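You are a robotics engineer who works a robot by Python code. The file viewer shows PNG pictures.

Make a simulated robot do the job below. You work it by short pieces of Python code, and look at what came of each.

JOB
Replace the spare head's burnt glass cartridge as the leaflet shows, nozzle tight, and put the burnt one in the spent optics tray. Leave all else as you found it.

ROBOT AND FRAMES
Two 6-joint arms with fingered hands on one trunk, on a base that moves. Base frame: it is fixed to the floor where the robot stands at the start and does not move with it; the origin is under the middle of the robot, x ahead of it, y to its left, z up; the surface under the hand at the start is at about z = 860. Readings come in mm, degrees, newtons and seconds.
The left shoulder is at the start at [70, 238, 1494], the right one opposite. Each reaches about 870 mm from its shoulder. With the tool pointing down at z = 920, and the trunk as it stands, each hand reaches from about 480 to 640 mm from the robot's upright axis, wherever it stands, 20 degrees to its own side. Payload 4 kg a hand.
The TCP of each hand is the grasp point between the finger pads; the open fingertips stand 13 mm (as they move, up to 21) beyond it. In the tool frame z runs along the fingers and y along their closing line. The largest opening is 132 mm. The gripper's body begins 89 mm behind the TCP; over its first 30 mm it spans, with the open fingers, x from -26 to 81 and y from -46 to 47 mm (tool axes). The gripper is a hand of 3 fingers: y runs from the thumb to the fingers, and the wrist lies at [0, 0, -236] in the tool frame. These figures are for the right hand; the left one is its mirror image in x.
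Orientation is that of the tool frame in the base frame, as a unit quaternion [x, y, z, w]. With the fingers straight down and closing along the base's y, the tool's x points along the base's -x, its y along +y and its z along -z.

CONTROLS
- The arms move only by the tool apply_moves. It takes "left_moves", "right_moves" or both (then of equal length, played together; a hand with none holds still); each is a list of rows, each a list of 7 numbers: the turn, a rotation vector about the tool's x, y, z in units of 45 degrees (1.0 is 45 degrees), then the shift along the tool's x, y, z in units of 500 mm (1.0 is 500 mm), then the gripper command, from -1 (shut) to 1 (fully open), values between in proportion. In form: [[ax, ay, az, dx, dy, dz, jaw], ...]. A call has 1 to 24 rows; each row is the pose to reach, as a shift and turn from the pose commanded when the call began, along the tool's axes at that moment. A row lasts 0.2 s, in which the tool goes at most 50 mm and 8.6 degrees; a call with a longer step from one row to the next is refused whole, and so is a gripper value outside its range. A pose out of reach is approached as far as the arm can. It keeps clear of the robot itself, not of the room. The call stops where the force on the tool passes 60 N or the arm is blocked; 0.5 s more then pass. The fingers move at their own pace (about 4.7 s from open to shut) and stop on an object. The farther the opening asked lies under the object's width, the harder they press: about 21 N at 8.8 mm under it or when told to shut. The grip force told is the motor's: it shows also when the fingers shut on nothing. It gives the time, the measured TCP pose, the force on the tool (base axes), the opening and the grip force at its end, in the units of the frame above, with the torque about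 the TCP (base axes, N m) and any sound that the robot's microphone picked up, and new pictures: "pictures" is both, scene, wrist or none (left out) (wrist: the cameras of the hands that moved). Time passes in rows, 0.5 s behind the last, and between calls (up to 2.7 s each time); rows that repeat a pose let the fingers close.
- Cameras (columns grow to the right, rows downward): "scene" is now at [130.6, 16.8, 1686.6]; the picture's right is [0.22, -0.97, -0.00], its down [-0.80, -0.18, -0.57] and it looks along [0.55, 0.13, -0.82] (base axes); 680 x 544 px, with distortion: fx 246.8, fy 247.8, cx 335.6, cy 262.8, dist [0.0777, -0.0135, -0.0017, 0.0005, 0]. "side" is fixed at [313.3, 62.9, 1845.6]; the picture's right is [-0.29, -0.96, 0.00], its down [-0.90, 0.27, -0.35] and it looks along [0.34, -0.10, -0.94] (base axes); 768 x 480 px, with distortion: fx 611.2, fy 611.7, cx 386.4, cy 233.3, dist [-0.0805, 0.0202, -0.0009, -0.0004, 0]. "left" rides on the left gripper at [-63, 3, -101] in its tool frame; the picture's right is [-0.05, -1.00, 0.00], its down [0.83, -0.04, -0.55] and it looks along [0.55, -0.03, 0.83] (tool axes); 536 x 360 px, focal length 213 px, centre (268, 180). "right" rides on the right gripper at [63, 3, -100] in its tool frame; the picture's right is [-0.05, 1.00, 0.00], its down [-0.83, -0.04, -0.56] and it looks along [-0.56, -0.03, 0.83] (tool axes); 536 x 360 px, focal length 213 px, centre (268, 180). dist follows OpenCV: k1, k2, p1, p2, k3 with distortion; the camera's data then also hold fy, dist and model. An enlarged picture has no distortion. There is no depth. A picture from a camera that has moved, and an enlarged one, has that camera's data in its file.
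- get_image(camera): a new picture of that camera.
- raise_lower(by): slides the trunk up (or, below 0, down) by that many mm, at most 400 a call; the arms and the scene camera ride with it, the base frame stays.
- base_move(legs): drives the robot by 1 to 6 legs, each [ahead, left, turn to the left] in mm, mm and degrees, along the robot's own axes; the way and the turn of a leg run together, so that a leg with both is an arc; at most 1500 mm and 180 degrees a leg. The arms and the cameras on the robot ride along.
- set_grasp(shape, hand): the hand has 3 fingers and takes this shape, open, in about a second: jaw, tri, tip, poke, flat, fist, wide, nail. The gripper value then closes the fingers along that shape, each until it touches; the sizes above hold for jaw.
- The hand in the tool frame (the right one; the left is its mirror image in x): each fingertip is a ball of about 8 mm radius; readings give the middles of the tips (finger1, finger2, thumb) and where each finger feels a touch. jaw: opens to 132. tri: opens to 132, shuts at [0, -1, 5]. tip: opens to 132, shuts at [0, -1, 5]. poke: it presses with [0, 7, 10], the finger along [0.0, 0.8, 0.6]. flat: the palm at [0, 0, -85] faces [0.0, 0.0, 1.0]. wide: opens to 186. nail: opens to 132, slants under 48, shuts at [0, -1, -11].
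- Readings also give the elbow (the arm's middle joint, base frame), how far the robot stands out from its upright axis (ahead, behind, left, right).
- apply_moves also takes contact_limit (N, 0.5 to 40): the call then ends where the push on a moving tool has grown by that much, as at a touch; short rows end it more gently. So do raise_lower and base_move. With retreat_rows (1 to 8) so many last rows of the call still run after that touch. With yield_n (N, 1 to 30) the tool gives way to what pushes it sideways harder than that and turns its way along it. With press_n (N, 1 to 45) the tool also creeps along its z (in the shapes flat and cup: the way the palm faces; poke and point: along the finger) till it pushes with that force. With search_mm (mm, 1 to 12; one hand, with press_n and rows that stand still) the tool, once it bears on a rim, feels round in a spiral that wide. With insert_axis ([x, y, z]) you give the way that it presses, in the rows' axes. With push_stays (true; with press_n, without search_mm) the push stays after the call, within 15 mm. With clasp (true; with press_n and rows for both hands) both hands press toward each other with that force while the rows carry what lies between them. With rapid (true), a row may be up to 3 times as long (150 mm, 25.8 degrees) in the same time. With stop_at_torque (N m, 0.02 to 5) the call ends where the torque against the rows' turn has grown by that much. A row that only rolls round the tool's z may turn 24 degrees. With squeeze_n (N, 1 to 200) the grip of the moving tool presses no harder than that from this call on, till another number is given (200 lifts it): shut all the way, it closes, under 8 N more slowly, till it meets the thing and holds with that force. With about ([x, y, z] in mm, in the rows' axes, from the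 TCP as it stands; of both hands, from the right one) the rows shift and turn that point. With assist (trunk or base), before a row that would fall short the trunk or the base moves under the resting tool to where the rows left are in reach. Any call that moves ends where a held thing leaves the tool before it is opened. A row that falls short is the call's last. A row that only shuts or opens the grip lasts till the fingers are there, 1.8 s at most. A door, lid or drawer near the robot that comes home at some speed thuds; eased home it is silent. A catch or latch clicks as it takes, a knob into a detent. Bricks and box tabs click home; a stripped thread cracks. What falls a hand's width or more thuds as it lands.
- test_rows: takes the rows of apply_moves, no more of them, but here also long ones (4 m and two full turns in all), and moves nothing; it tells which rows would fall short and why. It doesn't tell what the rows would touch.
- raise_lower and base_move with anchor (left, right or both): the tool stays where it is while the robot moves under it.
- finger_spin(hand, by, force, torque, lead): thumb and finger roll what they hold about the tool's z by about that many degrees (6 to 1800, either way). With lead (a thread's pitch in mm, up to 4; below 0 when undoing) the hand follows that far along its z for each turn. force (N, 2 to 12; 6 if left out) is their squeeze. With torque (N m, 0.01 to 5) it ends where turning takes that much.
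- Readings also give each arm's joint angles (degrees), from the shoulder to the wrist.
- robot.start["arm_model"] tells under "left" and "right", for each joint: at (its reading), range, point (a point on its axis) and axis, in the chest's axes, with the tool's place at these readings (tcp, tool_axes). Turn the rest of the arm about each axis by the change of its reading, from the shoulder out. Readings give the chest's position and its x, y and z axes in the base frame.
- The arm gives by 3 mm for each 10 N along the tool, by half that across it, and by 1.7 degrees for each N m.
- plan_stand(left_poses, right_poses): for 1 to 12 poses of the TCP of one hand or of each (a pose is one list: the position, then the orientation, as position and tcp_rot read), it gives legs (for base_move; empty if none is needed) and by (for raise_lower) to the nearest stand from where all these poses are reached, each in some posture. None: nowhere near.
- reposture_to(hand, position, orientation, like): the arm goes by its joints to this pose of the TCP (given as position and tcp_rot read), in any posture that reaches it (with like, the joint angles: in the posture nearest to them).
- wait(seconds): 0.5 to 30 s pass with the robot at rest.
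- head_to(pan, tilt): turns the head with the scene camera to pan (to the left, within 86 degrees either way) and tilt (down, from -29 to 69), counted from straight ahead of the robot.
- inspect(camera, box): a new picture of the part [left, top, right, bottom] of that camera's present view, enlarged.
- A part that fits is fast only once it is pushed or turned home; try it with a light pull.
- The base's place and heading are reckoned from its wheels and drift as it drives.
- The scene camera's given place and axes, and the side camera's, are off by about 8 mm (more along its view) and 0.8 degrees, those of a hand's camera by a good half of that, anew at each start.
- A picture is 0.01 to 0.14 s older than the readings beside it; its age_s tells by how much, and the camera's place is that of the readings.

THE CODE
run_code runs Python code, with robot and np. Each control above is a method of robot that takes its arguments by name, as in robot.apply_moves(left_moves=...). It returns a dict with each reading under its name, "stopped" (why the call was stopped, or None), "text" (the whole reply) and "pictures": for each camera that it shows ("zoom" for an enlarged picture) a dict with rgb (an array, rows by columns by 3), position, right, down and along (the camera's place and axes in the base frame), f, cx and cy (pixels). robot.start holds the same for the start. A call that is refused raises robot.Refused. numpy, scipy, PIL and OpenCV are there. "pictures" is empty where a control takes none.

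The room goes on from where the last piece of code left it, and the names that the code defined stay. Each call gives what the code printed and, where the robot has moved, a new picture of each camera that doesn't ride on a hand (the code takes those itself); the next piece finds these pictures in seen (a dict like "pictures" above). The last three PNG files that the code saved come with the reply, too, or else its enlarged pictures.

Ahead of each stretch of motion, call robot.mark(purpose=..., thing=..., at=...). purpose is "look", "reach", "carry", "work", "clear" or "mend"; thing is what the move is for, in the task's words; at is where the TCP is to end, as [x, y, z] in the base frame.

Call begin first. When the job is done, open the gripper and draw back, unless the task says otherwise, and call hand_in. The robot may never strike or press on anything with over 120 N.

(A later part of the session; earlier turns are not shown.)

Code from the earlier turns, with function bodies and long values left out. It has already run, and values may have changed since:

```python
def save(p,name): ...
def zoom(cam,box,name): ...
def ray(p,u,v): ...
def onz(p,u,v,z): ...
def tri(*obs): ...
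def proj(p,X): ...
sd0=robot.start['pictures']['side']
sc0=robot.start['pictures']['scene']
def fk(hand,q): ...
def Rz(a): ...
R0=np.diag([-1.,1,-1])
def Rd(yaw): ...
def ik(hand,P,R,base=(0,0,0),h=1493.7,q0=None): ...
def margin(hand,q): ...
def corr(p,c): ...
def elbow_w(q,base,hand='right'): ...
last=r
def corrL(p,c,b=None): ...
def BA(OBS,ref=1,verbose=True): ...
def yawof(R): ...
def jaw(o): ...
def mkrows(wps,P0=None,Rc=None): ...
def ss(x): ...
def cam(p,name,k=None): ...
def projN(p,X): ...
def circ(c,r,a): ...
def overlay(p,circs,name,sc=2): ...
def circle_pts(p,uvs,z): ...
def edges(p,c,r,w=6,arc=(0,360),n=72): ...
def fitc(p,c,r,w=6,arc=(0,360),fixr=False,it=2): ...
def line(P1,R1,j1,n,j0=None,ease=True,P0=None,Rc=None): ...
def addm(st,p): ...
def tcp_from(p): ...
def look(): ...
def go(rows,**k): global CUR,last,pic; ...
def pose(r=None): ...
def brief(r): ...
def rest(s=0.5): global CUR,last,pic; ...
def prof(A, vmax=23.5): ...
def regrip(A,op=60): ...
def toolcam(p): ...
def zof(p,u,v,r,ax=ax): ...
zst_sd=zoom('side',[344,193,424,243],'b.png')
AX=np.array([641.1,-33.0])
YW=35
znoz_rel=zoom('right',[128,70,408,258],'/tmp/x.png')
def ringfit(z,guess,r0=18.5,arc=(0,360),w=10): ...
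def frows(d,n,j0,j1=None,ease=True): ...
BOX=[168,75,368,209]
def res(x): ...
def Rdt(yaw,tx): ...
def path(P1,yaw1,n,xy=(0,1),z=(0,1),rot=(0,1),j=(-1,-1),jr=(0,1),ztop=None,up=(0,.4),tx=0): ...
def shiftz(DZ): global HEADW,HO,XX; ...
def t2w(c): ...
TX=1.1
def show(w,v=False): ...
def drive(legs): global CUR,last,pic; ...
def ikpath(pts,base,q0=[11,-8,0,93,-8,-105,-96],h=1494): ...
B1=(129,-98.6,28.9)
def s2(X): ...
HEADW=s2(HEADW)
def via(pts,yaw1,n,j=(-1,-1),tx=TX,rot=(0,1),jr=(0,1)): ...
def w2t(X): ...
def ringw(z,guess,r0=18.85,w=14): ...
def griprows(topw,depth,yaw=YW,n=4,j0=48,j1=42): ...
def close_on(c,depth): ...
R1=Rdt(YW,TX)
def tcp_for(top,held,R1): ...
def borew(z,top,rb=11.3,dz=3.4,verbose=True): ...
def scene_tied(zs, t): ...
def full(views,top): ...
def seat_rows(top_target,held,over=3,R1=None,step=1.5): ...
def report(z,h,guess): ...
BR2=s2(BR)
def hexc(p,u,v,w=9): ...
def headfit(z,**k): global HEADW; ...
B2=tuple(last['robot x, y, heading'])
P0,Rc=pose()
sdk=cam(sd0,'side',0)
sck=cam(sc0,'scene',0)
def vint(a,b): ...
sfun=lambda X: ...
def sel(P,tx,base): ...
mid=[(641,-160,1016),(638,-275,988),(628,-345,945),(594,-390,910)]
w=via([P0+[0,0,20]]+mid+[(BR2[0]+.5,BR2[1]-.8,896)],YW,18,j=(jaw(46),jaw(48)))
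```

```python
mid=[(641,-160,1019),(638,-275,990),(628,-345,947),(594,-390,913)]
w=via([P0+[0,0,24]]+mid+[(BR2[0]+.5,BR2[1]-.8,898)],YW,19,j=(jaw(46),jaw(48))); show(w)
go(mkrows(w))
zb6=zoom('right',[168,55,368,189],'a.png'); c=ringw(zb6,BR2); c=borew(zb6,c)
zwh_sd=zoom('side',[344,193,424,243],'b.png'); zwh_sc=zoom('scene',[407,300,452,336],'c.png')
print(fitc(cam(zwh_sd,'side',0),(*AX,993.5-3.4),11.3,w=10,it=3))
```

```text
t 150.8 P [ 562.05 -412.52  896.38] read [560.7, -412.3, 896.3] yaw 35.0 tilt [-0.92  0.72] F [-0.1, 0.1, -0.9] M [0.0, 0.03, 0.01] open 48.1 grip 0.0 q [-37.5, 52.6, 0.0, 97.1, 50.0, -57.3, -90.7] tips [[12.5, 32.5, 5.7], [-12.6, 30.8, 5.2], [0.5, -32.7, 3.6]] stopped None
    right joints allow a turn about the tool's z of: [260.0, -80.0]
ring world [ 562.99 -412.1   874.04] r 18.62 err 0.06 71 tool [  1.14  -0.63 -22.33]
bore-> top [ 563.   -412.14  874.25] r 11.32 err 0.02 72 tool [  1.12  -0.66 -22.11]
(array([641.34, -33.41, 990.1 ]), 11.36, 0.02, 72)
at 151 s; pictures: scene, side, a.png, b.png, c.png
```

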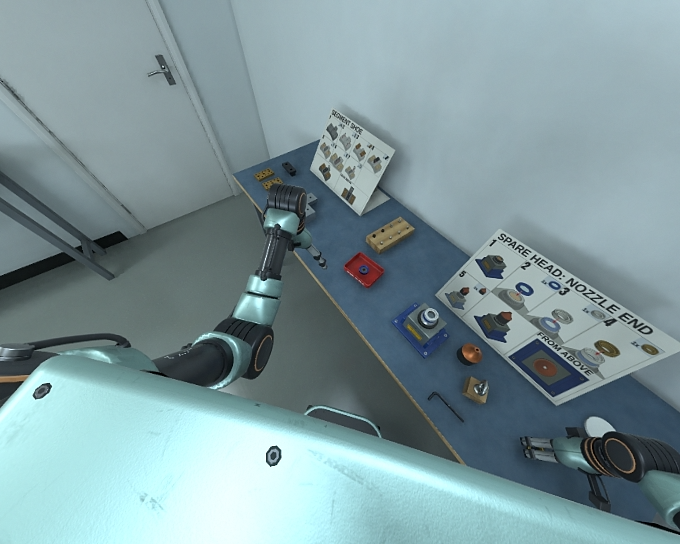

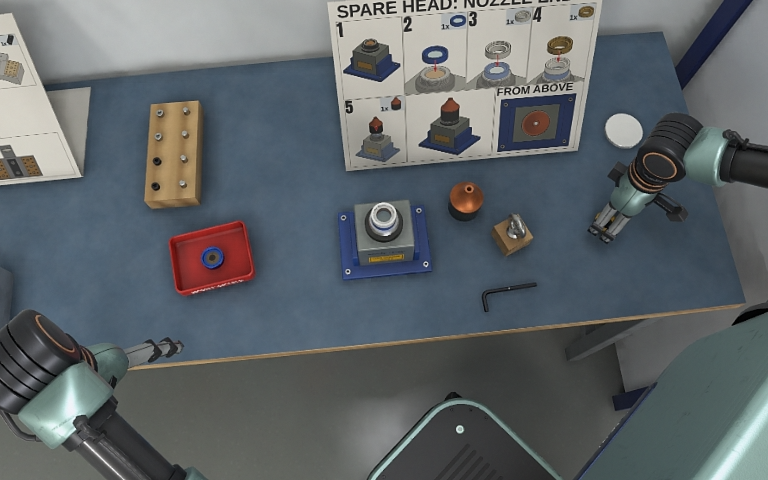

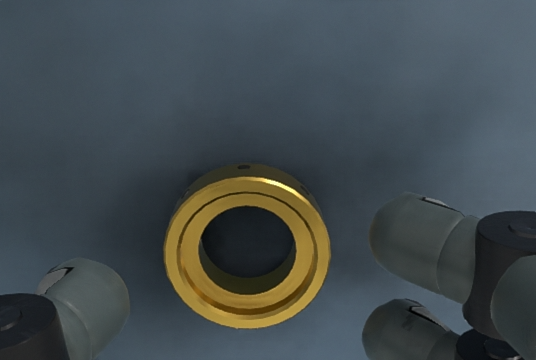

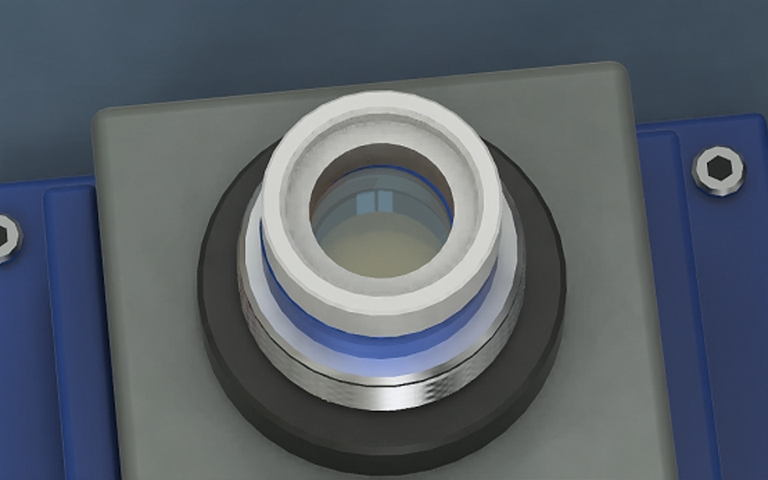

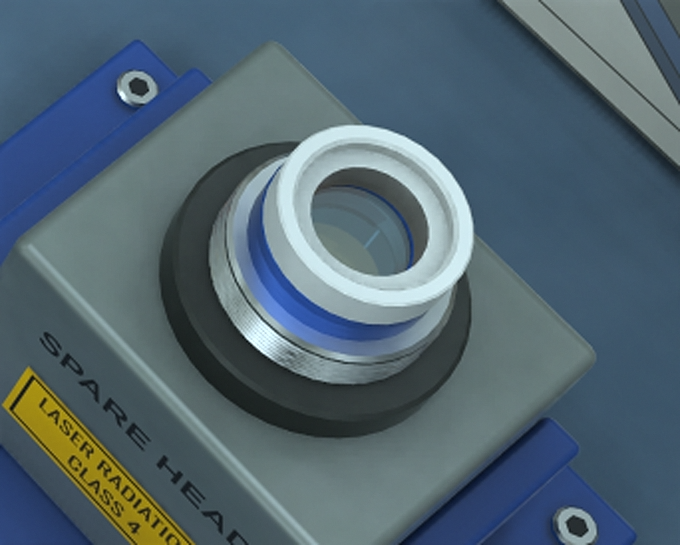

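```python
w=griprows(c,3.5); go(mkrows(w))
zb7=zoom('right',BOX,'/tmp/x.png'); c=ringw(zb7,c); c=borew(zb7,c)
close_on(c,3.9)
zb8=zoom('right',BOX,'/tmp/x.png'); c=borew(zb8,t2w((0,1,-1))); held=w2t(c)
assert held[2]>-1.7 and 29<last['right_opening']<34
Ph=tcp_for(HEADW+[0,0,30+12],held,R1)+[0,-1,0]; print(Ph)
robot.mark(purpose='carry',thing='brass ring',at=[float(Ph[0]),float(Ph[1]),1004])
P0,Rc=pose()
w=[(P0,Rc,-1)]+via([P0+[0,0,18],(594,-390,915),(628,-345,950),(638,-275,995),(641,-160,1026),(Ph[0],Ph[1]-30,1028),Ph],YW,20); show(w,True)
go(mkrows(w))
zb9=zoom('right',BOX,'a.png'); t,u=headfit(zb9); c=borew(zb9,t2w(held)); x=report(zb9,30,c)
zs=zoom('scene',[407,300,452,336],'b.png')
```

```text
t 152.0 P [ 564.34 -412.75  876.17] read [563.4, -412.6, 874.5] yaw 35.0 tilt [-0.3   0.76] F [-0.7, 0.3, 1.2] M [-0.02, 0.02, -0.03] open 40.2 grip 0.0 q [-34.2, 47.6, 0.0, 92.6, 47.2, -57.5, -94.9] tips [[11.7, 29.2, 5.1], [-12.6, 29.6, 4.5], [0.0, -29.3, 4.3]] stopped None
    right_touch: [-, -, [0.7, -33.2, 14.5]]
    right joints allow a turn about the tool's z of: [260.0, -70.0]
ring world [ 563.07 -411.38  874.77] r 18.95 err 0.06 62 tool [-0.25  1.83 -1.43]
bore-> top [ 563.06 -411.4   874.86] r 11.31 err 0.01 72 tool [-0.27  1.82 -1.34]
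corr [-0.27  0.82 -0.59]
t 153.0 P [ 563.89 -412.8   874.75] read [564.0, -412.2, 874.3] yaw 35.1 tilt [-0.36  0.81] F [-0.3, 0.2, -0.4] M [-0.02, -0.02, 0.0] open 33.9 grip 6.2 q [-34.0, 47.4, 0.0, 92.6, 47.0, -57.6, -94.9] tips [[12.0, 23.8, 4.8], [-12.7, 23.0, 3.6], [0.2, -23.0, 3.0]] stopped None
    right_touch: [[7.9, 18.4, 5.4], [-8.3, 18.4, 3.8], [-1.1, -16.7, 2.3]]
    right joints allow a turn about the tool's z of: [260.0, -70.0]
bore-> top [ 562.3  -411.37  874.12] r 11.34 err 0.0 72 tool [-0.48  2.08 -0.66]
[ 642.7   -38.14 1016.12]
[ 564. -413.  875.] 35 0 | [ 564. -413.  881.] 35 0 | [ 564. -413.  891.] 35 0 | [ 569. -409.  901.] 35 0 | [ 586. -397.  910.] 35 0 | [ 602. -382.  922.] 35 0 | [ 618. -364.  936.] 35 0 | [ 629. -343.  952.] 35 0 | [ 634. -318.  970.] 35 0 | [ 637. -290.  988.] 35 0 | [ 639. -261. 1001.] 35 0 | [ 640. -230. 1012.] 35 0 | [ 640. -198. 1021.] 35 0 | [ 641. -167. 1026.] 35 0 | [ 642. -138. 1027.] 35 0 | [ 642. -111. 1028.] 35 0 | [ 643.  -87. 1028.] 35 0 | [ 643.  -68. 1028.] 35 0 | [ 643.  -53. 1024.] 35 0 | [ 643.  -43. 1019.] 35 0 | [ 643.  -38. 1016.] 35 0 | 
t 158.3 P [ 641.93  -36.56 1016.87] read [640.7, -38.2, 1015.6] yaw 35.1 tilt [-0.69  1.01] F [0.0, -0.2, -0.4] M [0.01, -0.01, 0.01] open 30.4 grip 6.8 q [12.0, -7.5, 0.0, 95.1, -6.4, -107.1, -97.0] tips [[12.0, 23.8, 4.8], [-12.2, 23.1, 5.0], [0.1, -23.4, 4.1]] stopped None
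    right_touch: [[9.3, 18.2, 5.2], [-8.6, 18.5, 5.1], [-0.6, -16.9, 3.3]]
    right joints allow a turn about the tool's z of: [270.0, -70.0]
boss top in tool [  0.45   0.79 -43.34] prior [  0.43   0.81 -43.33] rot [0.   0.08 0.12] dr -0.0 ['fr', 'nl'] 30 cost 0.69
bore-> top [ 640.14  -35.61 1016.25] r 11.3 err 0.04 71 tool [-0.91  1.79 -0.66]
ring top minus seated top (yaw frame) [-1.09  0.09 12.06] lean [-0.83  0.28] in tool [-0.63  1.78 -1.29] 0.028
at 158 s; pictures: scene, side, x.png, a.png, b.png
```

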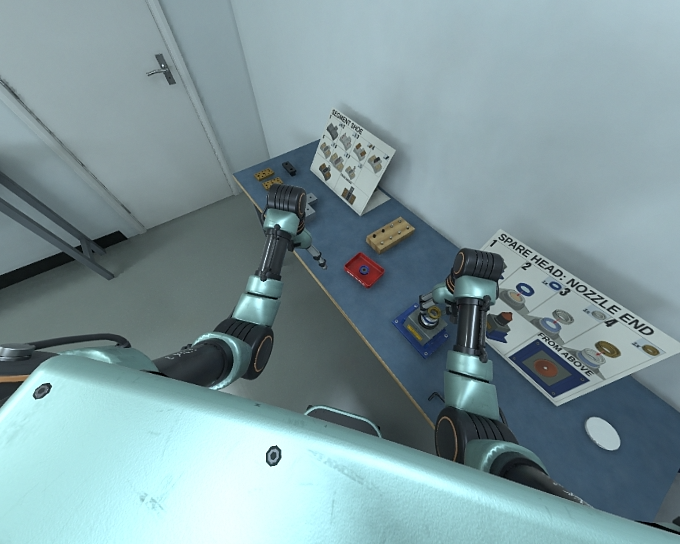

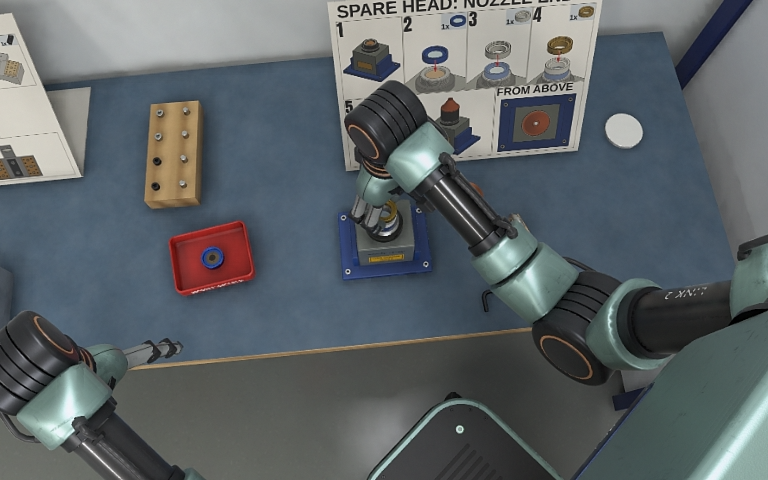

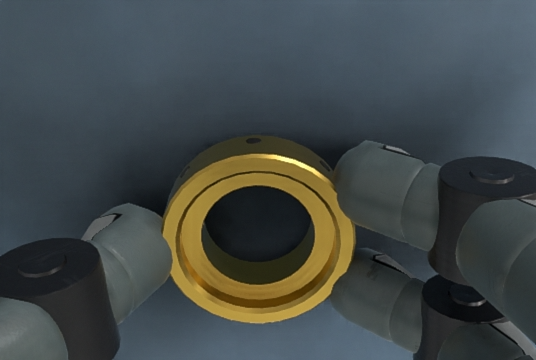

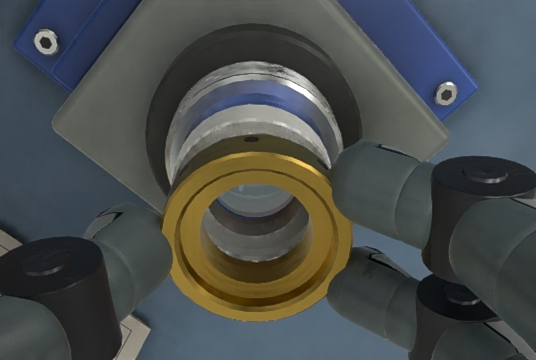

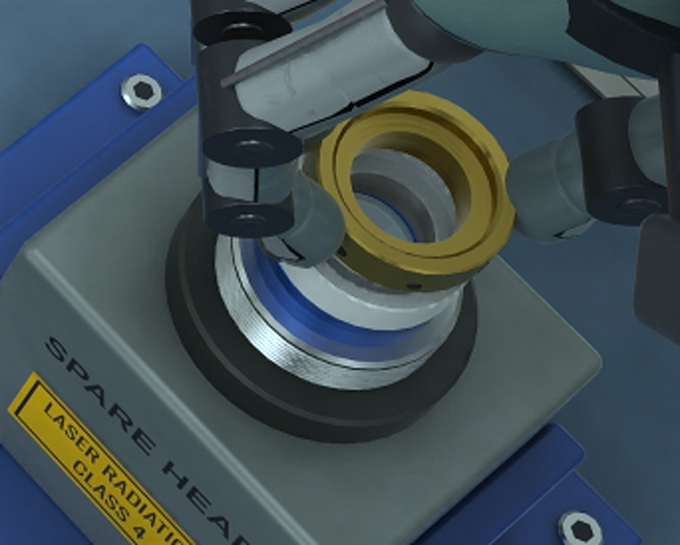

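```python
held=np.array([-.75,1.8,-1.0])
w=seat_rows(t2w(t)+[0,-.25,30],held); go(mkrows(w),contact_limit=2.5)
zb10=zoom('right',BOX,'a.png'); t,u=headfit(zb10); zs=zoom('scene',[407,300,452,336],'b.png')
x=report(zb10,30,t2w(held))
znz_sc=zoom('scene',[447,336,492,372],'c.png')
```

```text
t 161.2 P [ 642.7   -37.6  1004.64] read [641.7, -39.3, 1003.9] yaw 35.1 tilt [-0.6  1. ] F [-0.4, 0.8, 1.1] M [-0.01, 0.03, -0.03] open 30.3 grip 6.6 q [11.6, -7.2, 0.0, 93.3, -6.0, -105.0, -96.8] tips [[12.0, 23.8, 4.8], [-12.2, 23.1, 5.0], [0.1, -23.4, 4.1]] stopped stopped in row 11 (right hand): the force on the tool changed by as much as was asked; the commanded pose now lies on the row's line, as far along as the tool got
    right_touch: [[9.4, 17.7, 5.5], [-7.9, 17.9, 5.1], [-0.3, -17.2, 3.8]]
    right joints allow a turn about the tool's z of: [260.0, -70.0]
    stopped in row 11 (right hand): the force on the tool changed by as much as was asked; the commanded pose now lies on the row's line, as far along as the tool got
boss top in tool [  0.59   1.38 -30.97] prior [  0.6    1.35 -30.97] rot [-0.04  0.    0.11] dr -0.0 ['fr', 'nl'] 30 cost 0.61
ring top minus seated top (yaw frame) [-1.22 -0.25 -0.1 ] lean [-0.23  0.25] in tool [-0.58  1.74 -1.06] 0.026
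at 161 s; pictures: scene, side, a.png, b.png, c.png
```

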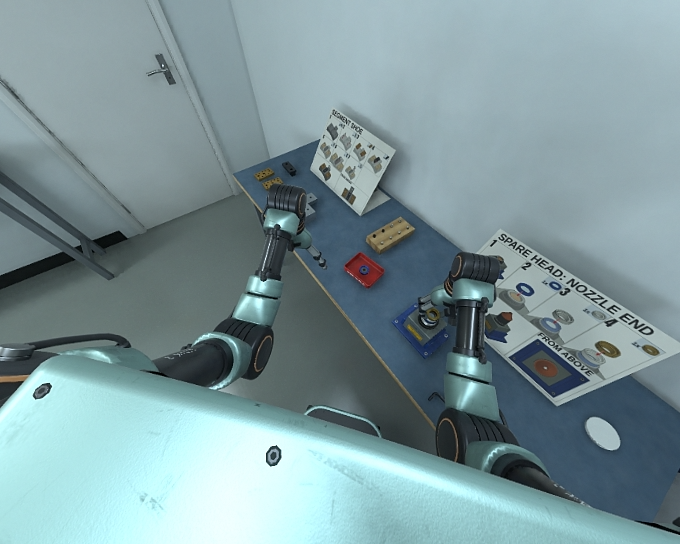

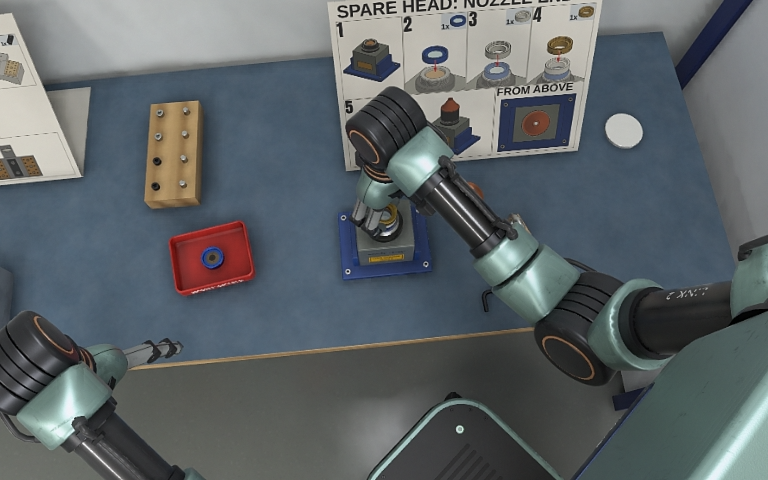

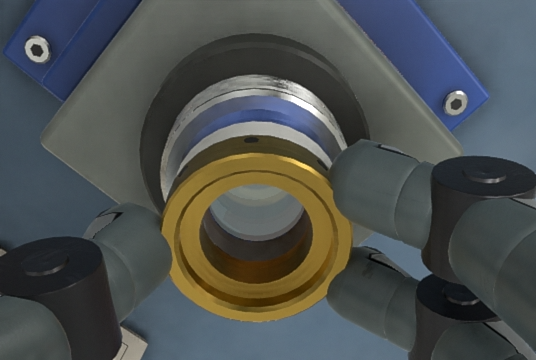

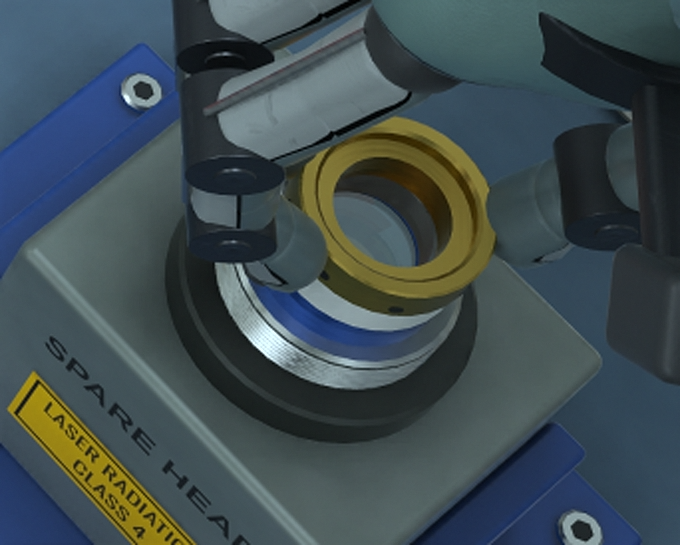

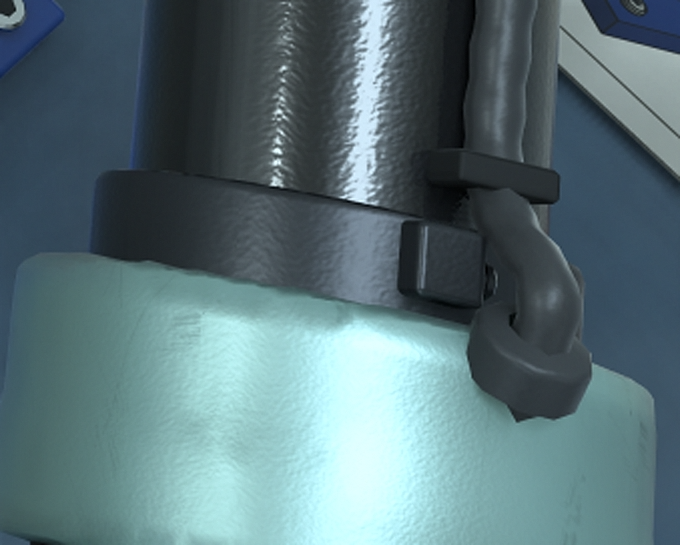

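```python
robot.mark(purpose='clear',thing='brass ring',at=[642,-37,1030])
go([[0,0,0,-1.0/500,0,0,-1],[0,0,0,-1.0/500,0,0,-1],[0,0,0,-1.0/500,0,0,jaw(47)]])
zb11=zoom('right',BOX,'/tmp/x.png'); t,u=headfit(zb11); x=report(zb11,30,t2w(t)+[0,0,30]); boff=x[:3]-(t2w(t)+[0,0,30])
assert abs(boff[2])<1.3
def nozfit(z,guess,arc=None):
    p=cam(z,'right'); P,R=tcp_from(z); y=yawof(R); arc=arc or (y+75,y+285)
    c,r,e,k=fitc(p,guess,28,w=12,arc=arc,it=4); rim=p['position']+(c-p['position'])*28/r
    c2,r2,e2,k2=fitc(p,rim+[0,0,32.5],6.9,w=14,it=4)
    print('rim',rim,'tool',R0@R.T@(rim-P),e,k,'| tip-rim',c2-rim,r2,e2); return rim,c2
NZ,_=nozfit(znoz_rel,(665.5,-185,905)); NZ2=s2(NZ); print(NZ2)
robot.mark(purpose='reach',thing='nozzle',at=[float(NZ2[0]),float(NZ2[1]),896])
P0,Rc=pose()
w=via([P0+[0,0,25],(NZ2[0]-8,NZ2[1]+50,1020),(NZ2[0],NZ2[1],975),(NZ2[0],NZ2[1],925)],60,13,j=(jaw(47),jaw(70)),tx=0,rot=(.15,.75),jr=(.1,.6)); show(w,True)
go(mkrows(w))
zz0=zoom('right',[128,50,408,238],'a.png'); rim,tip=nozfit(zz0,NZ2)
zbr_sd=zoom('side',[344,193,424,243],'b.png'); zbr_sc=zoom('scene',[407,300,452,336],'c.png')
for z in(zst_sd,zbr_sd): print(fitc(cam(z,'side',0),(*AX,1003.5-3.4),11.3,w=10,it=3))
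```

```text
t 162.7 P [ 641.82  -38.72 1005.5 ] read [641.8, -36.6, 1003.3] yaw 35.0 tilt [-0.65  1.  ] F [-0.9, -0.8, -0.4] M [0.01, -0.01, -0.02] open 46.3 grip 0.1 q [11.8, -7.3, 0.0, 93.0, -6.1, -104.8, -96.7] tips [[11.8, 30.9, 6.2], [-11.5, 30.5, 5.1], [0.4, -31.9, 4.7]] stopped None
    left_mean force: [-0.03, -0.26, -0.06]
    right_mean force: [-0.17, -0.12, 0.34]
    right joints allow a turn about the tool's z of: [260.0, -70.0]
boss top in tool [  0.27   1.68 -30.7 ] prior [  0.72   2.03 -30.68] rot [-0.39  0.5  -0.02] dr -0.0 ['fr', 'nl'] 18 cost 13.2
ring top minus seated top (yaw frame) [-1.11 -0.28 -0.1 ] lean [-0.16  0.34] in tool [-0.82  2.02 -0.79] 0.024
rim [ 664.74 -184.9   904.5 ] tool [0.04 0.77 7.92] 0.05 71 | tip-rim [ 0.35  0.54 32.5 ] 7.09 0.0
[ 664.17 -187.69  904.5 ]
[ 642.  -39. 1013.] 35 47 | [ 642.  -39. 1027.] 35 49 | [ 642.  -41. 1030.] 38 53 | [ 644.  -57. 1029.] 41 57 | [ 649.  -86. 1027.] 44 60 | [ 653. -120. 1023.] 48 64 | [ 658. -146. 1017.] 52 67 | [ 662. -172. 1001.] 55 70 | [ 664. -187.  981.] 58 70 | [ 664. -188.  962.] 60 70 | [ 664. -188.  945.] 60 70 | [ 664. -188.  931.] 60 70 | [ 664. -188.  925.] 60 70 | 
t 165.8 P [ 665.1  -186.34  926.92] read [665.6, -187.1, 924.9] yaw 59.7 tilt [-0.25 -0.03] F [0.2, 0.0, -0.1] M [-0.02, 0.01, -0.05] open 69.5 grip 0.1 q [2.0, 15.5, 0.0, 88.8, 15.5, -90.9, -121.7] tips [[11.5, 41.9, 6.0], [-11.7, 42.1, 4.5], [0.1, -44.2, 3.9]] stopped None
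    right joints allow a turn about the tool's z of: [290.0, -50.0]
rim [ 663.57 -187.41  906.16] tool [ -1.64   0.71 -20.77] 0.03 72 | tip-rim [ 0.29  0.41 32.5 ] 3.91 0.0
(array([ 641.05,  -33.15, 1000.1 ]), 11.36, 0.02, 72)
(array([ 640.66,  -32.74, 1000.1 ]), 11.37, 0.02, 72)
at 166 s; pictures: scene, side, a.png, b.png, c.png
```

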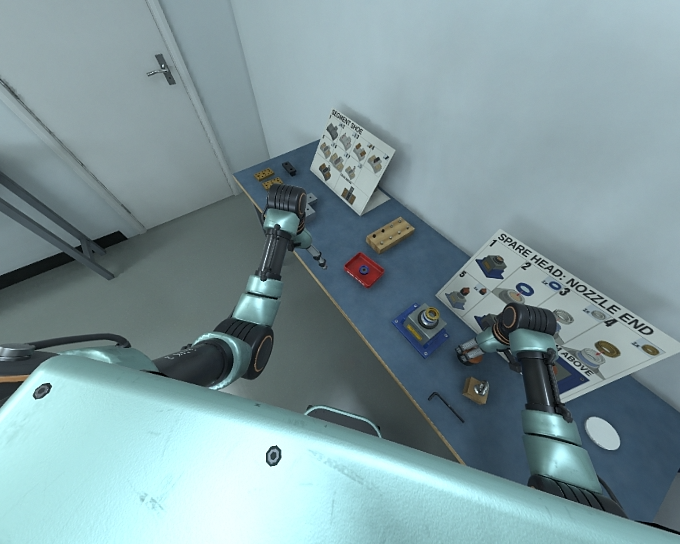

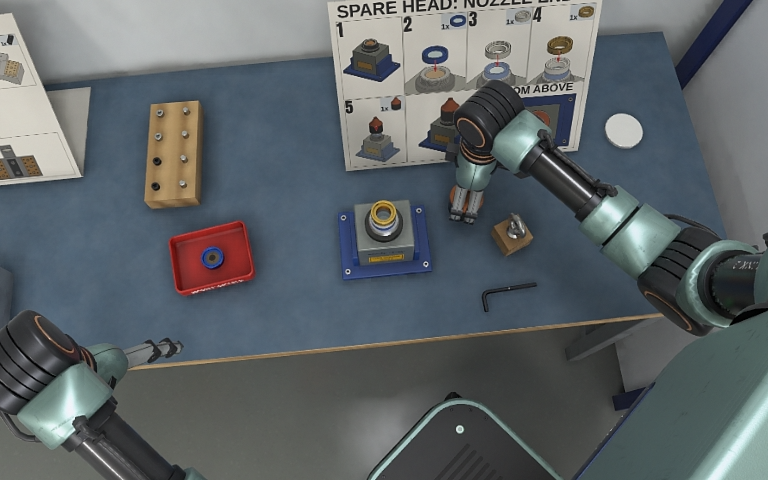

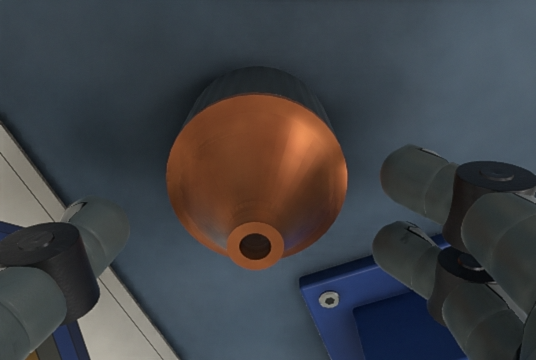

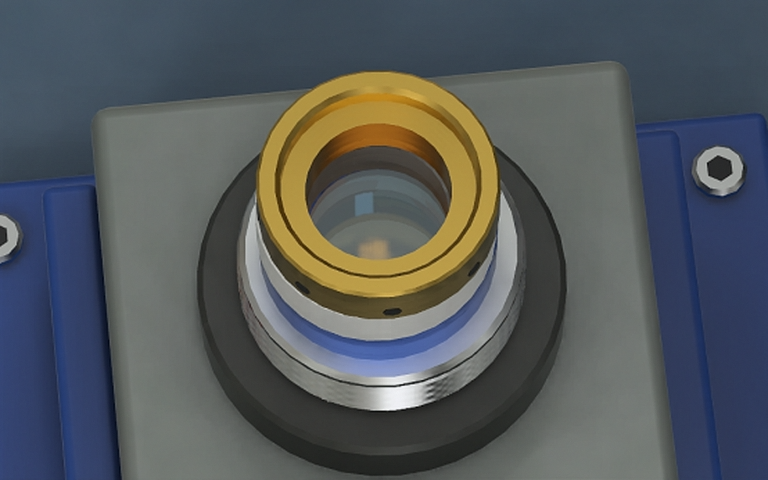

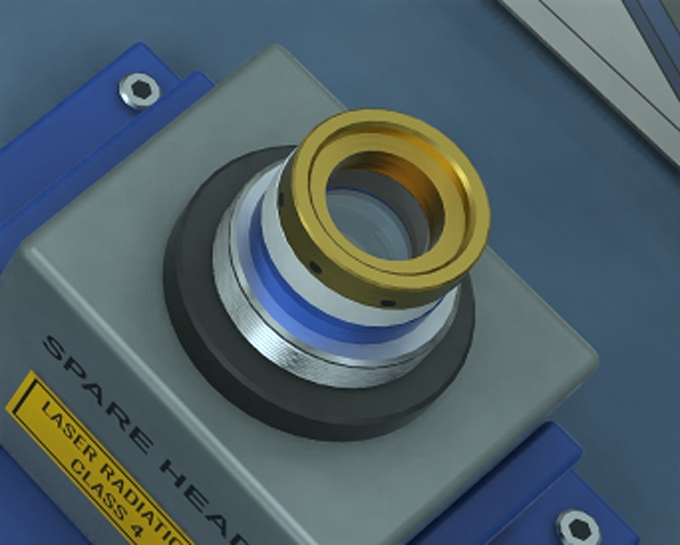

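```python
R1n=Rd(60); P1=tcp_for(rim,np.array([-.2,.5,9.5]),R1n)
w=path(P1,60,4,xy=(0,.7),j=(jaw(70),jaw(60))); w.append((w[-1][0],w[-1][1],-1))
go(mkrows(w),squeeze_n=200)
zz1=zoom('right',[128,70,408,258],'/tmp/x.png'); rim,tip=nozfit(zz1,rim); heldn=w2t(rim)
assert 45<last['right_opening']<51 and np.linalg.norm((tip-rim)[:2])<1.3
Pn=tcp_for(np.r_[HEADW[:2],1058],heldn,Rd(97))+[0,-1,0]; print(Pn)
robot.mark(purpose='carry',thing='nozzle',at=[float(Pn[0]),float(Pn[1]),1002])
w=path(Pn,97,14,xy=(.36,.98),ztop=1057,up=(0,.7),z=(.82,1),rot=(.25,.95)); show(w,True)
go(mkrows(w))
zz2=zoom('right',[128,70,408,258],'a.png'); rim,tip=nozfit(zz2,t2w(heldn)); heldn=w2t(rim)
zz3=zoom('right',[170,0,370,134],'b.png'); t,u=headfit(zz3); print('rim - axis',rim-t2w(t))
zs=zoom('scene',[400,290,460,338],'c.png')
```

```text
t 168.6 P [ 664.4  -189.9   894.88] read [663.7, -188.1, 890.9] yaw 60.3 tilt [ 0.28 -0.09] F [0.8, -1.4, 1.0] M [0.01, 0.02, 0.0] open 47.8 grip 21.0 q [2.1, 14.2, 0.0, 82.9, 13.9, -84.8, -123.6] tips [[11.9, 32.2, 4.5], [-12.1, 32.2, 4.3], [1.0, -32.7, 3.5]] stopped None
    right_touch: [[9.2, 26.8, 4.6], [-10.1, 27.2, 5.1], [0.6, -26.8, 3.8]]
    right joints allow a turn about the tool's z of: [290.0, -40.0]
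rim [ 663.7  -188.81  907.03] tool [ 0.62  1.09 12.15] 0.05 72 | tip-rim [ 0.32  0.57 32.5 ] 7.09 0.01
[ 642.27  -37.18 1045.85]
[ 664. -190.  900.] 60 0 | [ 664. -190.  912.] 60 0 | [ 664. -190.  931.] 60 0 | [ 664. -190.  954.] 62 0 | [ 664. -190.  978.] 65 0 | [ 664. -185. 1003.] 68 0 | [ 662. -170. 1025.] 72 0 | [ 658. -149. 1043.] 77 0 | [ 655. -124. 1054.] 81 0 | [ 651.  -97. 1057.] 86 0 | [ 647.  -73. 1057.] 90 0 | [ 645.  -53. 1056.] 93 0 | [ 643.  -40. 1050.] 96 0 | [ 642.  -37. 1046.] 97 0 | 
t 172.5 P [ 642.35  -36.32 1046.36] read [642.1, -35.7, 1044.3] yaw 96.8 tilt [ 0.1  -0.03] F [-0.8, -1.1, -2.0] M [-0.01, -0.01, -0.01] open 47.8 grip 20.6 q [13.4, -9.2, 0.0, 98.3, -9.6, -111.5, -159.8] tips [[11.9, 32.2, 4.5], [-12.1, 32.2, 4.3], [0.2, -31.9, 3.6]] stopped None
    right_touch: [[10.1, 26.4, 4.5], [-10.0, 27.2, 5.3], [0.7, -27.2, 3.6]]
    right joints allow a turn about the tool's z of: [330.0, -10.0]
rim [ 640.99  -35.84 1058.32] tool [ 0.62  1.27 11.97] 0.05 68 | tip-rim [-0.09  0.63 32.5 ] 7.08 0.01
boss top in tool [  0.12   1.45 -71.5 ] prior [  0.14   1.45 -71.56] rot [-0.11  0.06  0.05] dr -0.0 ['fr', 'nr'] 30 cost 0.53
rim - axis [-0.02  0.57 83.46]
at 173 s; pictures: scene, side, a.png, b.png, c.png
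```

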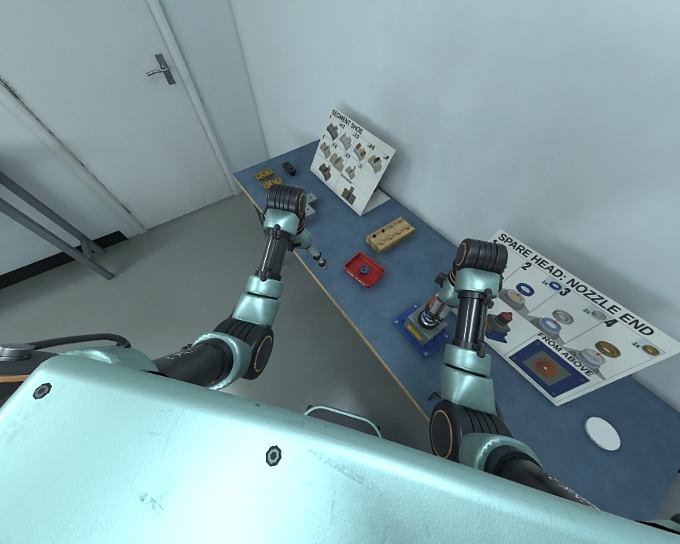

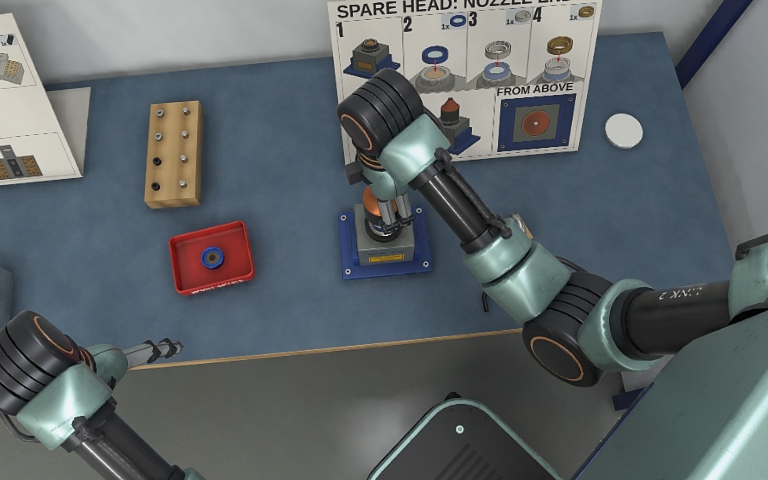

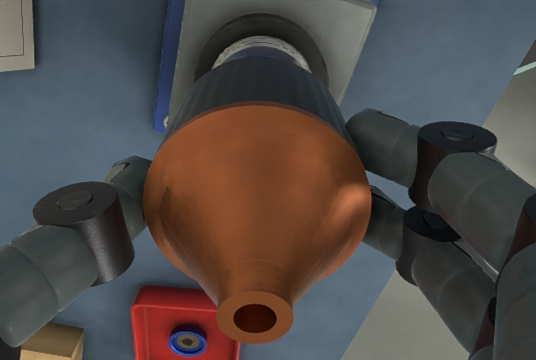

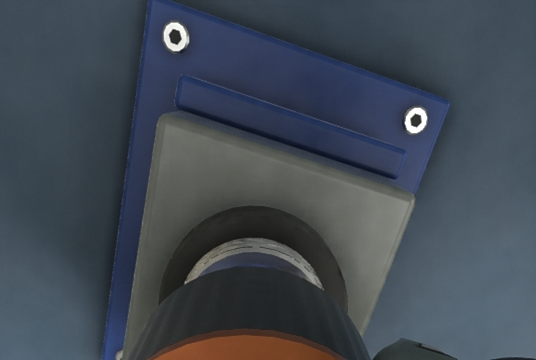

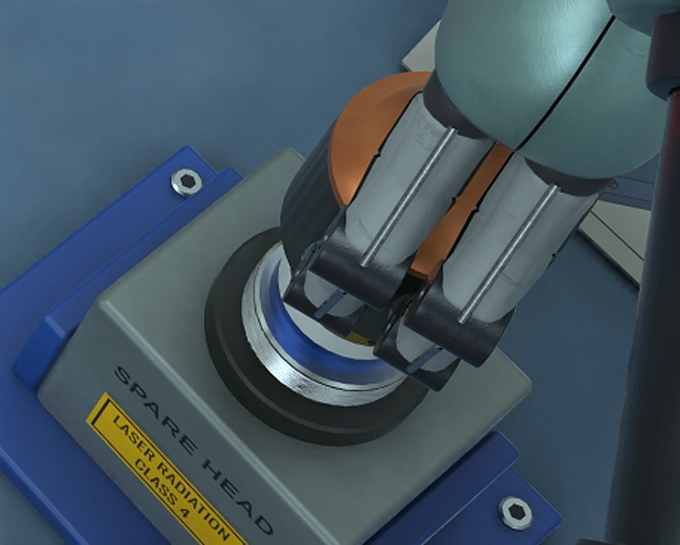

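```python
P0,Rc=pose(); Rn=Rd(97)
w=[(P0+[0,-.3,-d],Rn,-1) for d in (3,8,13,18,23,28,32,35,37.5,39.5,41.5,43,44.5,46,47.5,49,50.5,52)]
go(mkrows(w),contact_limit=4)
def nozstate():
    global t,u,rim,tip,heldn,zz2,zz3
    zz2=zoom('right',[128,70,408,258],'a.png'); rim,tip=nozfit(zz2,t2w(heldn)); heldn=w2t(rim)
    zz3=zoom('right',[165,0,365,134],'b.png'); t,u=headfit(zz3); print('rim - axis',rim-t2w(t))
nozstate(); zs=zoom('scene',[400,290,460,338],'c.png')
```

```text
t 176.3 P [641.56 -36.44 999.97] read [643.0, -36.1, 998.4] yaw 96.7 tilt [0.05 0.07] F [0.4, -0.2, 0.3] M [0.03, -0.03, 0.02] open 47.5 grip 20.9 q [11.7, -8.2, 0.0, 92.2, -8.3, -103.7, -158.7] tips [[11.9, 32.2, 4.5], [-12.1, 32.2, 4.3], [0.2, -31.9, 3.6]] stopped stopped in row 16 (right hand): the force on the tool changed by as much as was asked; the commanded pose now lies on the row's line, as far along as the tool got
    right_touch: [[9.5, 26.8, 4.9], [-10.2, 26.5, 5.3], [0.3, -26.2, 4.5]]
    right joints allow a turn about the tool's z of: [330.0, -10.0]
    stopped in row 16 (right hand): the force on the tool changed by as much as was asked; the commanded pose now lies on the row's line, as far along as the tool got
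rim [ 640.    -36.05 1011.88] tool [ 0.57  1.49 11.91] 0.04 68 | tip-rim [-0.01  0.62 32.5 ] 7.08 0.04
boss top in tool [  0.39   1.5  -26.38] prior [  0.4    1.51 -26.41] rot [ 0.   -0.07  0.04] dr 0.0 ['fr', 'nr'] 30 cost 3.33
rim - axis [-0.04  0.14 38.29]
at 176 s; pictures: scene, side, a.png, b.png, c.png
```

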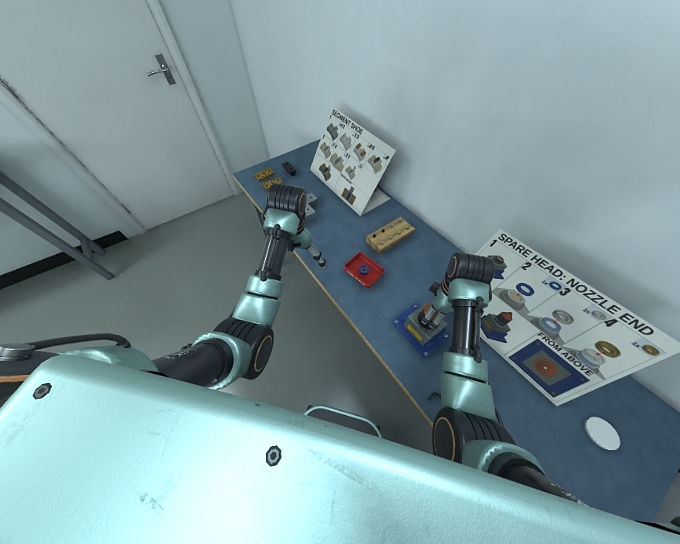

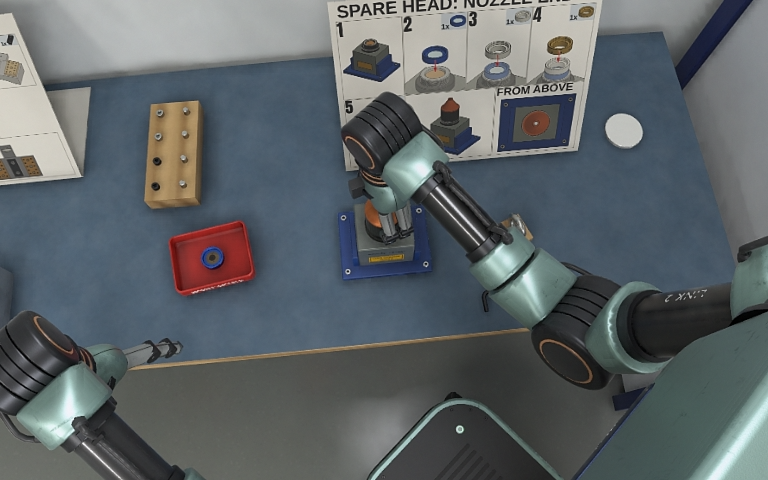

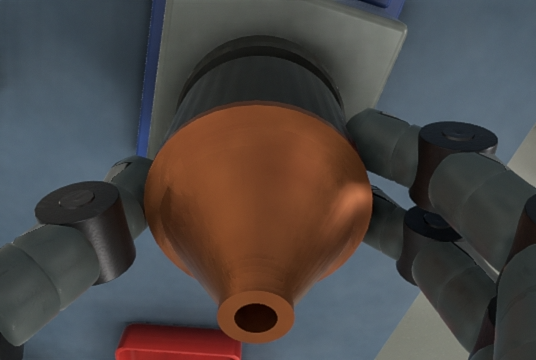

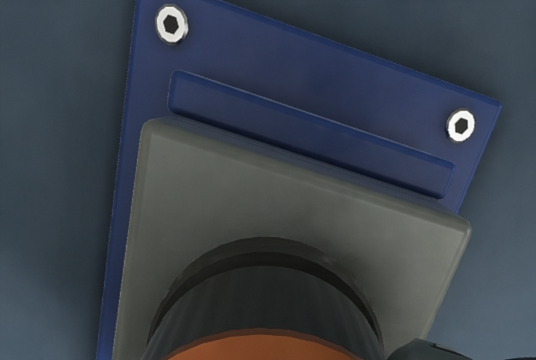

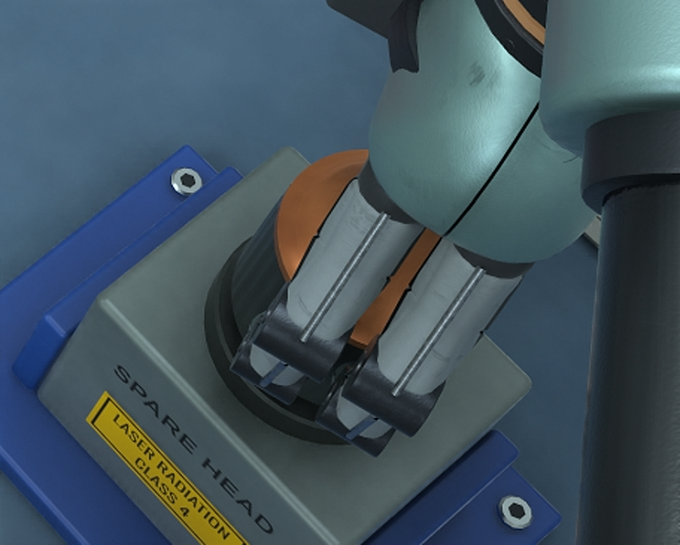

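```python
robot.mark(purpose='work',thing='nozzle',at=[641,-36,996])
def stroke(A,tq,press=None):
    ab=[float(-heldn[0]*.7),float(heldn[1]*.7),0.]
    rows=[[0,0,a/45,0,0,0,-1] for a in prof(A)]; k=dict(stop_at_torque=tq)
    if press: k['press_n']=press
    try: go(rows,about=ab,**k)
    except robot.Refused as e:
        print('refused',e); go(rows,**k)
stroke(320,0.4,3)
nozstate()
```

```text
t 180.8 P [643.38 -35.59 998.53] read [642.0, -34.4, 996.9] yaw 136.9 tilt [-0.18  0.11] F [-2.0, -2.3, -0.2] M [0.07, -0.04, 0.01] open 46.9 grip 21.3 q [11.8, -8.2, 0.0, 91.7, -8.1, -103.4, 161.2] tips [[11.9, 32.2, 4.5], [-12.1, 32.2, 4.3], [0.2, -31.9, 3.6]] stopped None
    right_touch: [[9.2, 26.7, 5.6], [-9.6, 27.6, 4.6], [0.7, -26.2, 4.2]]
    right joints allow a turn about the tool's z of: [10.0, -330.0]
rim [ 642.1   -36.23 1010.35] tool [ 0.55  1.35 11.82] 0.05 72 | tip-rim [-0.38  0.48 32.5 ] 7.14 0.0
boss top in tool [  0.36   1.42 -24.9 ] prior [  0.43   1.41 -24.9 ] rot [-0.05 -0.16 -0.06] dr 0.0 ['fl', 'fr', 'nr'] 30 cost 2.8
rim - axis [ 0.03  0.1  36.72]
at 181 s; pictures: scene, side, a.png, b.png
```

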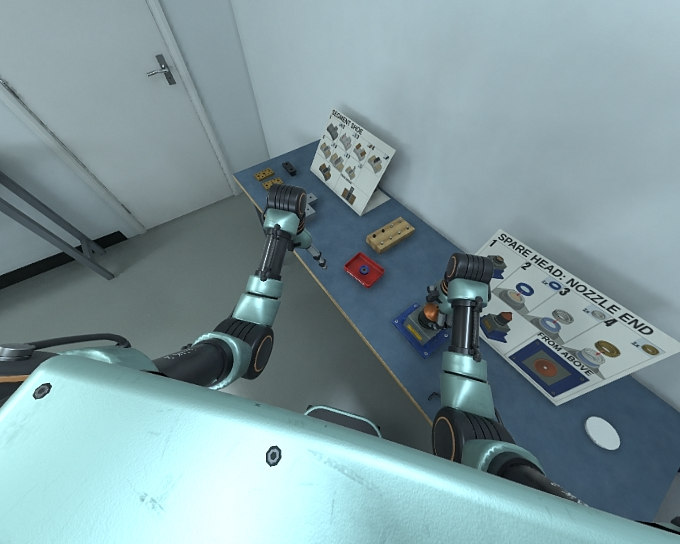

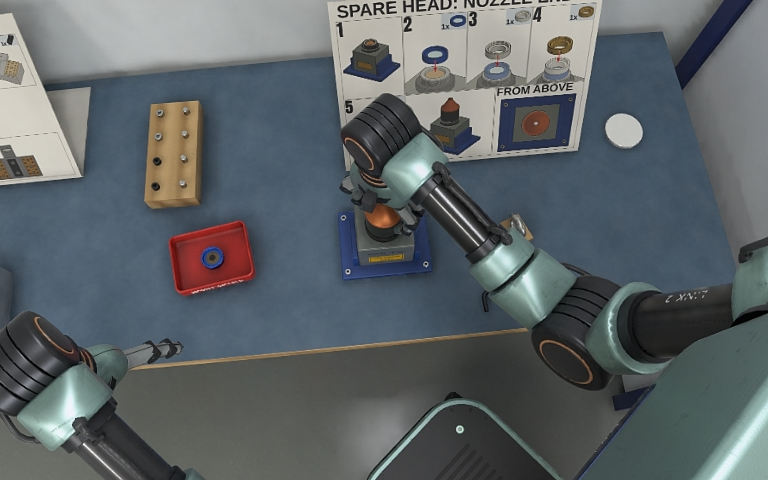

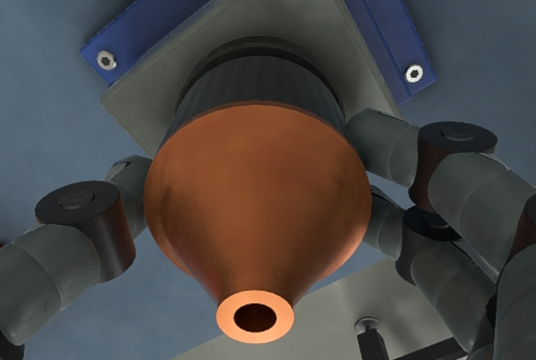

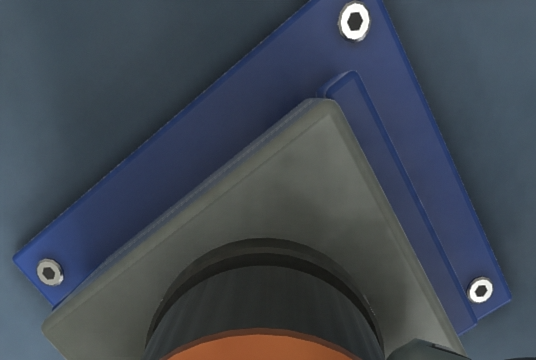

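```python
for k in range(2):
    regrip(-320); nozstate()
    stroke(320,0.3,2); nozstate()
    if last['stopped']: break
```

```text
t 186.5 P [643.12 -35.54 996.13] read [642.7, -34.5, 997.0] yaw 96.9 tilt [-0.31 -0.27] F [-0.3, -0.5, 0.1] M [0.0, 0.01, 0.0] open 47.7 grip 20.9 q [11.9, -8.3, 0.0, 91.3, -8.5, -103.4, -158.8] tips [[11.9, 32.2, 4.5], [-12.1, 32.2, 4.3], [0.2, -31.9, 3.6]] stopped None
    right_touch: [[8.9, 27.4, 4.7], [-10.4, 27.8, 5.4], [-0.7, -25.6, 4.0]]
    right joints allow a turn about the tool's z of: [330.0, -10.0]
rim [ 641.67  -35.99 1009.72] tool [-0.32  1.57 13.58] 0.05 70 | tip-rim [ 0.05  0.66 32.5 ] 7.08 0.01
boss top in tool [ -0.33   1.47 -23.55] prior [ -0.33   1.48 -23.54] rot [ 0.01 -0.01  0.06] dr -0.0 ['fr', 'nr'] 30 cost 2.46
rim - axis [ 0.1   0.17 37.13]
t 191.0 P [639.91 -35.66 995.5 ] read [641.4, -34.5, 994.0] yaw 136.6 tilt [-0.13 -0.12] F [-2.9, -1.8, 0.6] M [-0.08, 0.07, 0.04] open 47.1 grip 21.2 q [11.7, -8.4, 0.0, 91.3, -8.4, -103.1, 161.4] tips [[11.9, 32.2, 4.5], [-12.1, 32.2, 4.3], [0.2, -31.9, 3.6]] stopped None
    right_touch: [[9.5, 27.4, 4.8], [-9.9, 27.3, 5.5], [-1.2, -25.9, 4.4]]
    right joints allow a turn about the tool's z of: [10.0, -330.0]
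rim [ 639.17  -36.63 1009.03] tool [-0.12  1.26 13.52] 0.05 72 | tip-rim [-0.5   0.56 32.5 ] 7.13 0.01
boss top in tool [ -0.43   1.18 -21.84] prior [ -0.53   1.03 -21.75] rot [-0.06  0.08 -0.15] dr -0.0 ['fl', 'fr', 'nr'] 30 cost 3.22
rim - axis [-0.2   0.23 35.36]
t 196.6 P [641.9  -33.56 993.68] read [642.8, -33.9, 993.3] yaw 97.1 tilt [-0.19 -0.22] F [0.4, 0.6, 0.1] M [-0.01, 0.0, -0.02] open 48.0 grip 20.6 q [11.8, -8.4, 0.0, 91.0, -8.5, -102.9, -158.9] tips [[11.5, 33.1, 4.9], [-11.6, 31.0, 5.3], [0.3, -31.1, 4.8]] stopped None
    right_touch: [[11.2, 27.8, 4.9], [-8.7, 25.6, 4.0], [0.3, -25.3, 4.0]]
    right joints allow a turn about the tool's z of: [330.0, -10.0]
rim [ 640.62  -35.03 1008.3 ] tool [-1.35  1.51 14.61] 0.04 71 | tip-rim [ 0.01  0.7  32.5 ] 7.07 0.04
boss top in tool [ -1.5    1.48 -20.92] prior [ -1.5    1.51 -20.89] rot [ 0.03 -0.01  0.2 ] dr -0.0 ['fr', 'nr'] 30 cost 2.72
rim - axis [ 0.07  0.28 35.54]
t 201.2 P [639.98 -35.42 991.55] read [640.5, -33.5, 991.6] yaw 136.8 tilt [-0.47 -0.01] F [-2.7, -1.0, 3.2] M [-0.01, -0.05, 0.02] open 47.9 grip 21.2 q [11.8, -8.3, 0.0, 90.7, -8.1, -102.7, 161.4] tips [[11.5, 33.1, 4.9], [-11.6, 31.0, 5.3], [0.0, -31.5, 3.3]] stopped None
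    right_touch: [[10.8, 27.8, 4.9], [-9.5, 26.0, 5.6], [0.0, -26.0, 4.1]]
    right joints allow a turn about the tool's z of: [10.0, -330.0]
rim [ 640.03  -37.22 1006.51] tool [-1.18  1.36 14.96] 0.05 71 | tip-rim [-0.47  0.55 32.5 ] 7.15 0.0
boss top in tool [ -1.51   1.08 -18.84] prior [ -1.06  -0.14 -18.84] rot [ 0.05  0.11 -0.1 ] dr -0.0 ['fl', 'nr'] 20 cost 9.74
rim - axis [-0.16  0.03 33.8 ]
at 201 s; pictures: scene, side, a.png, b.png
```

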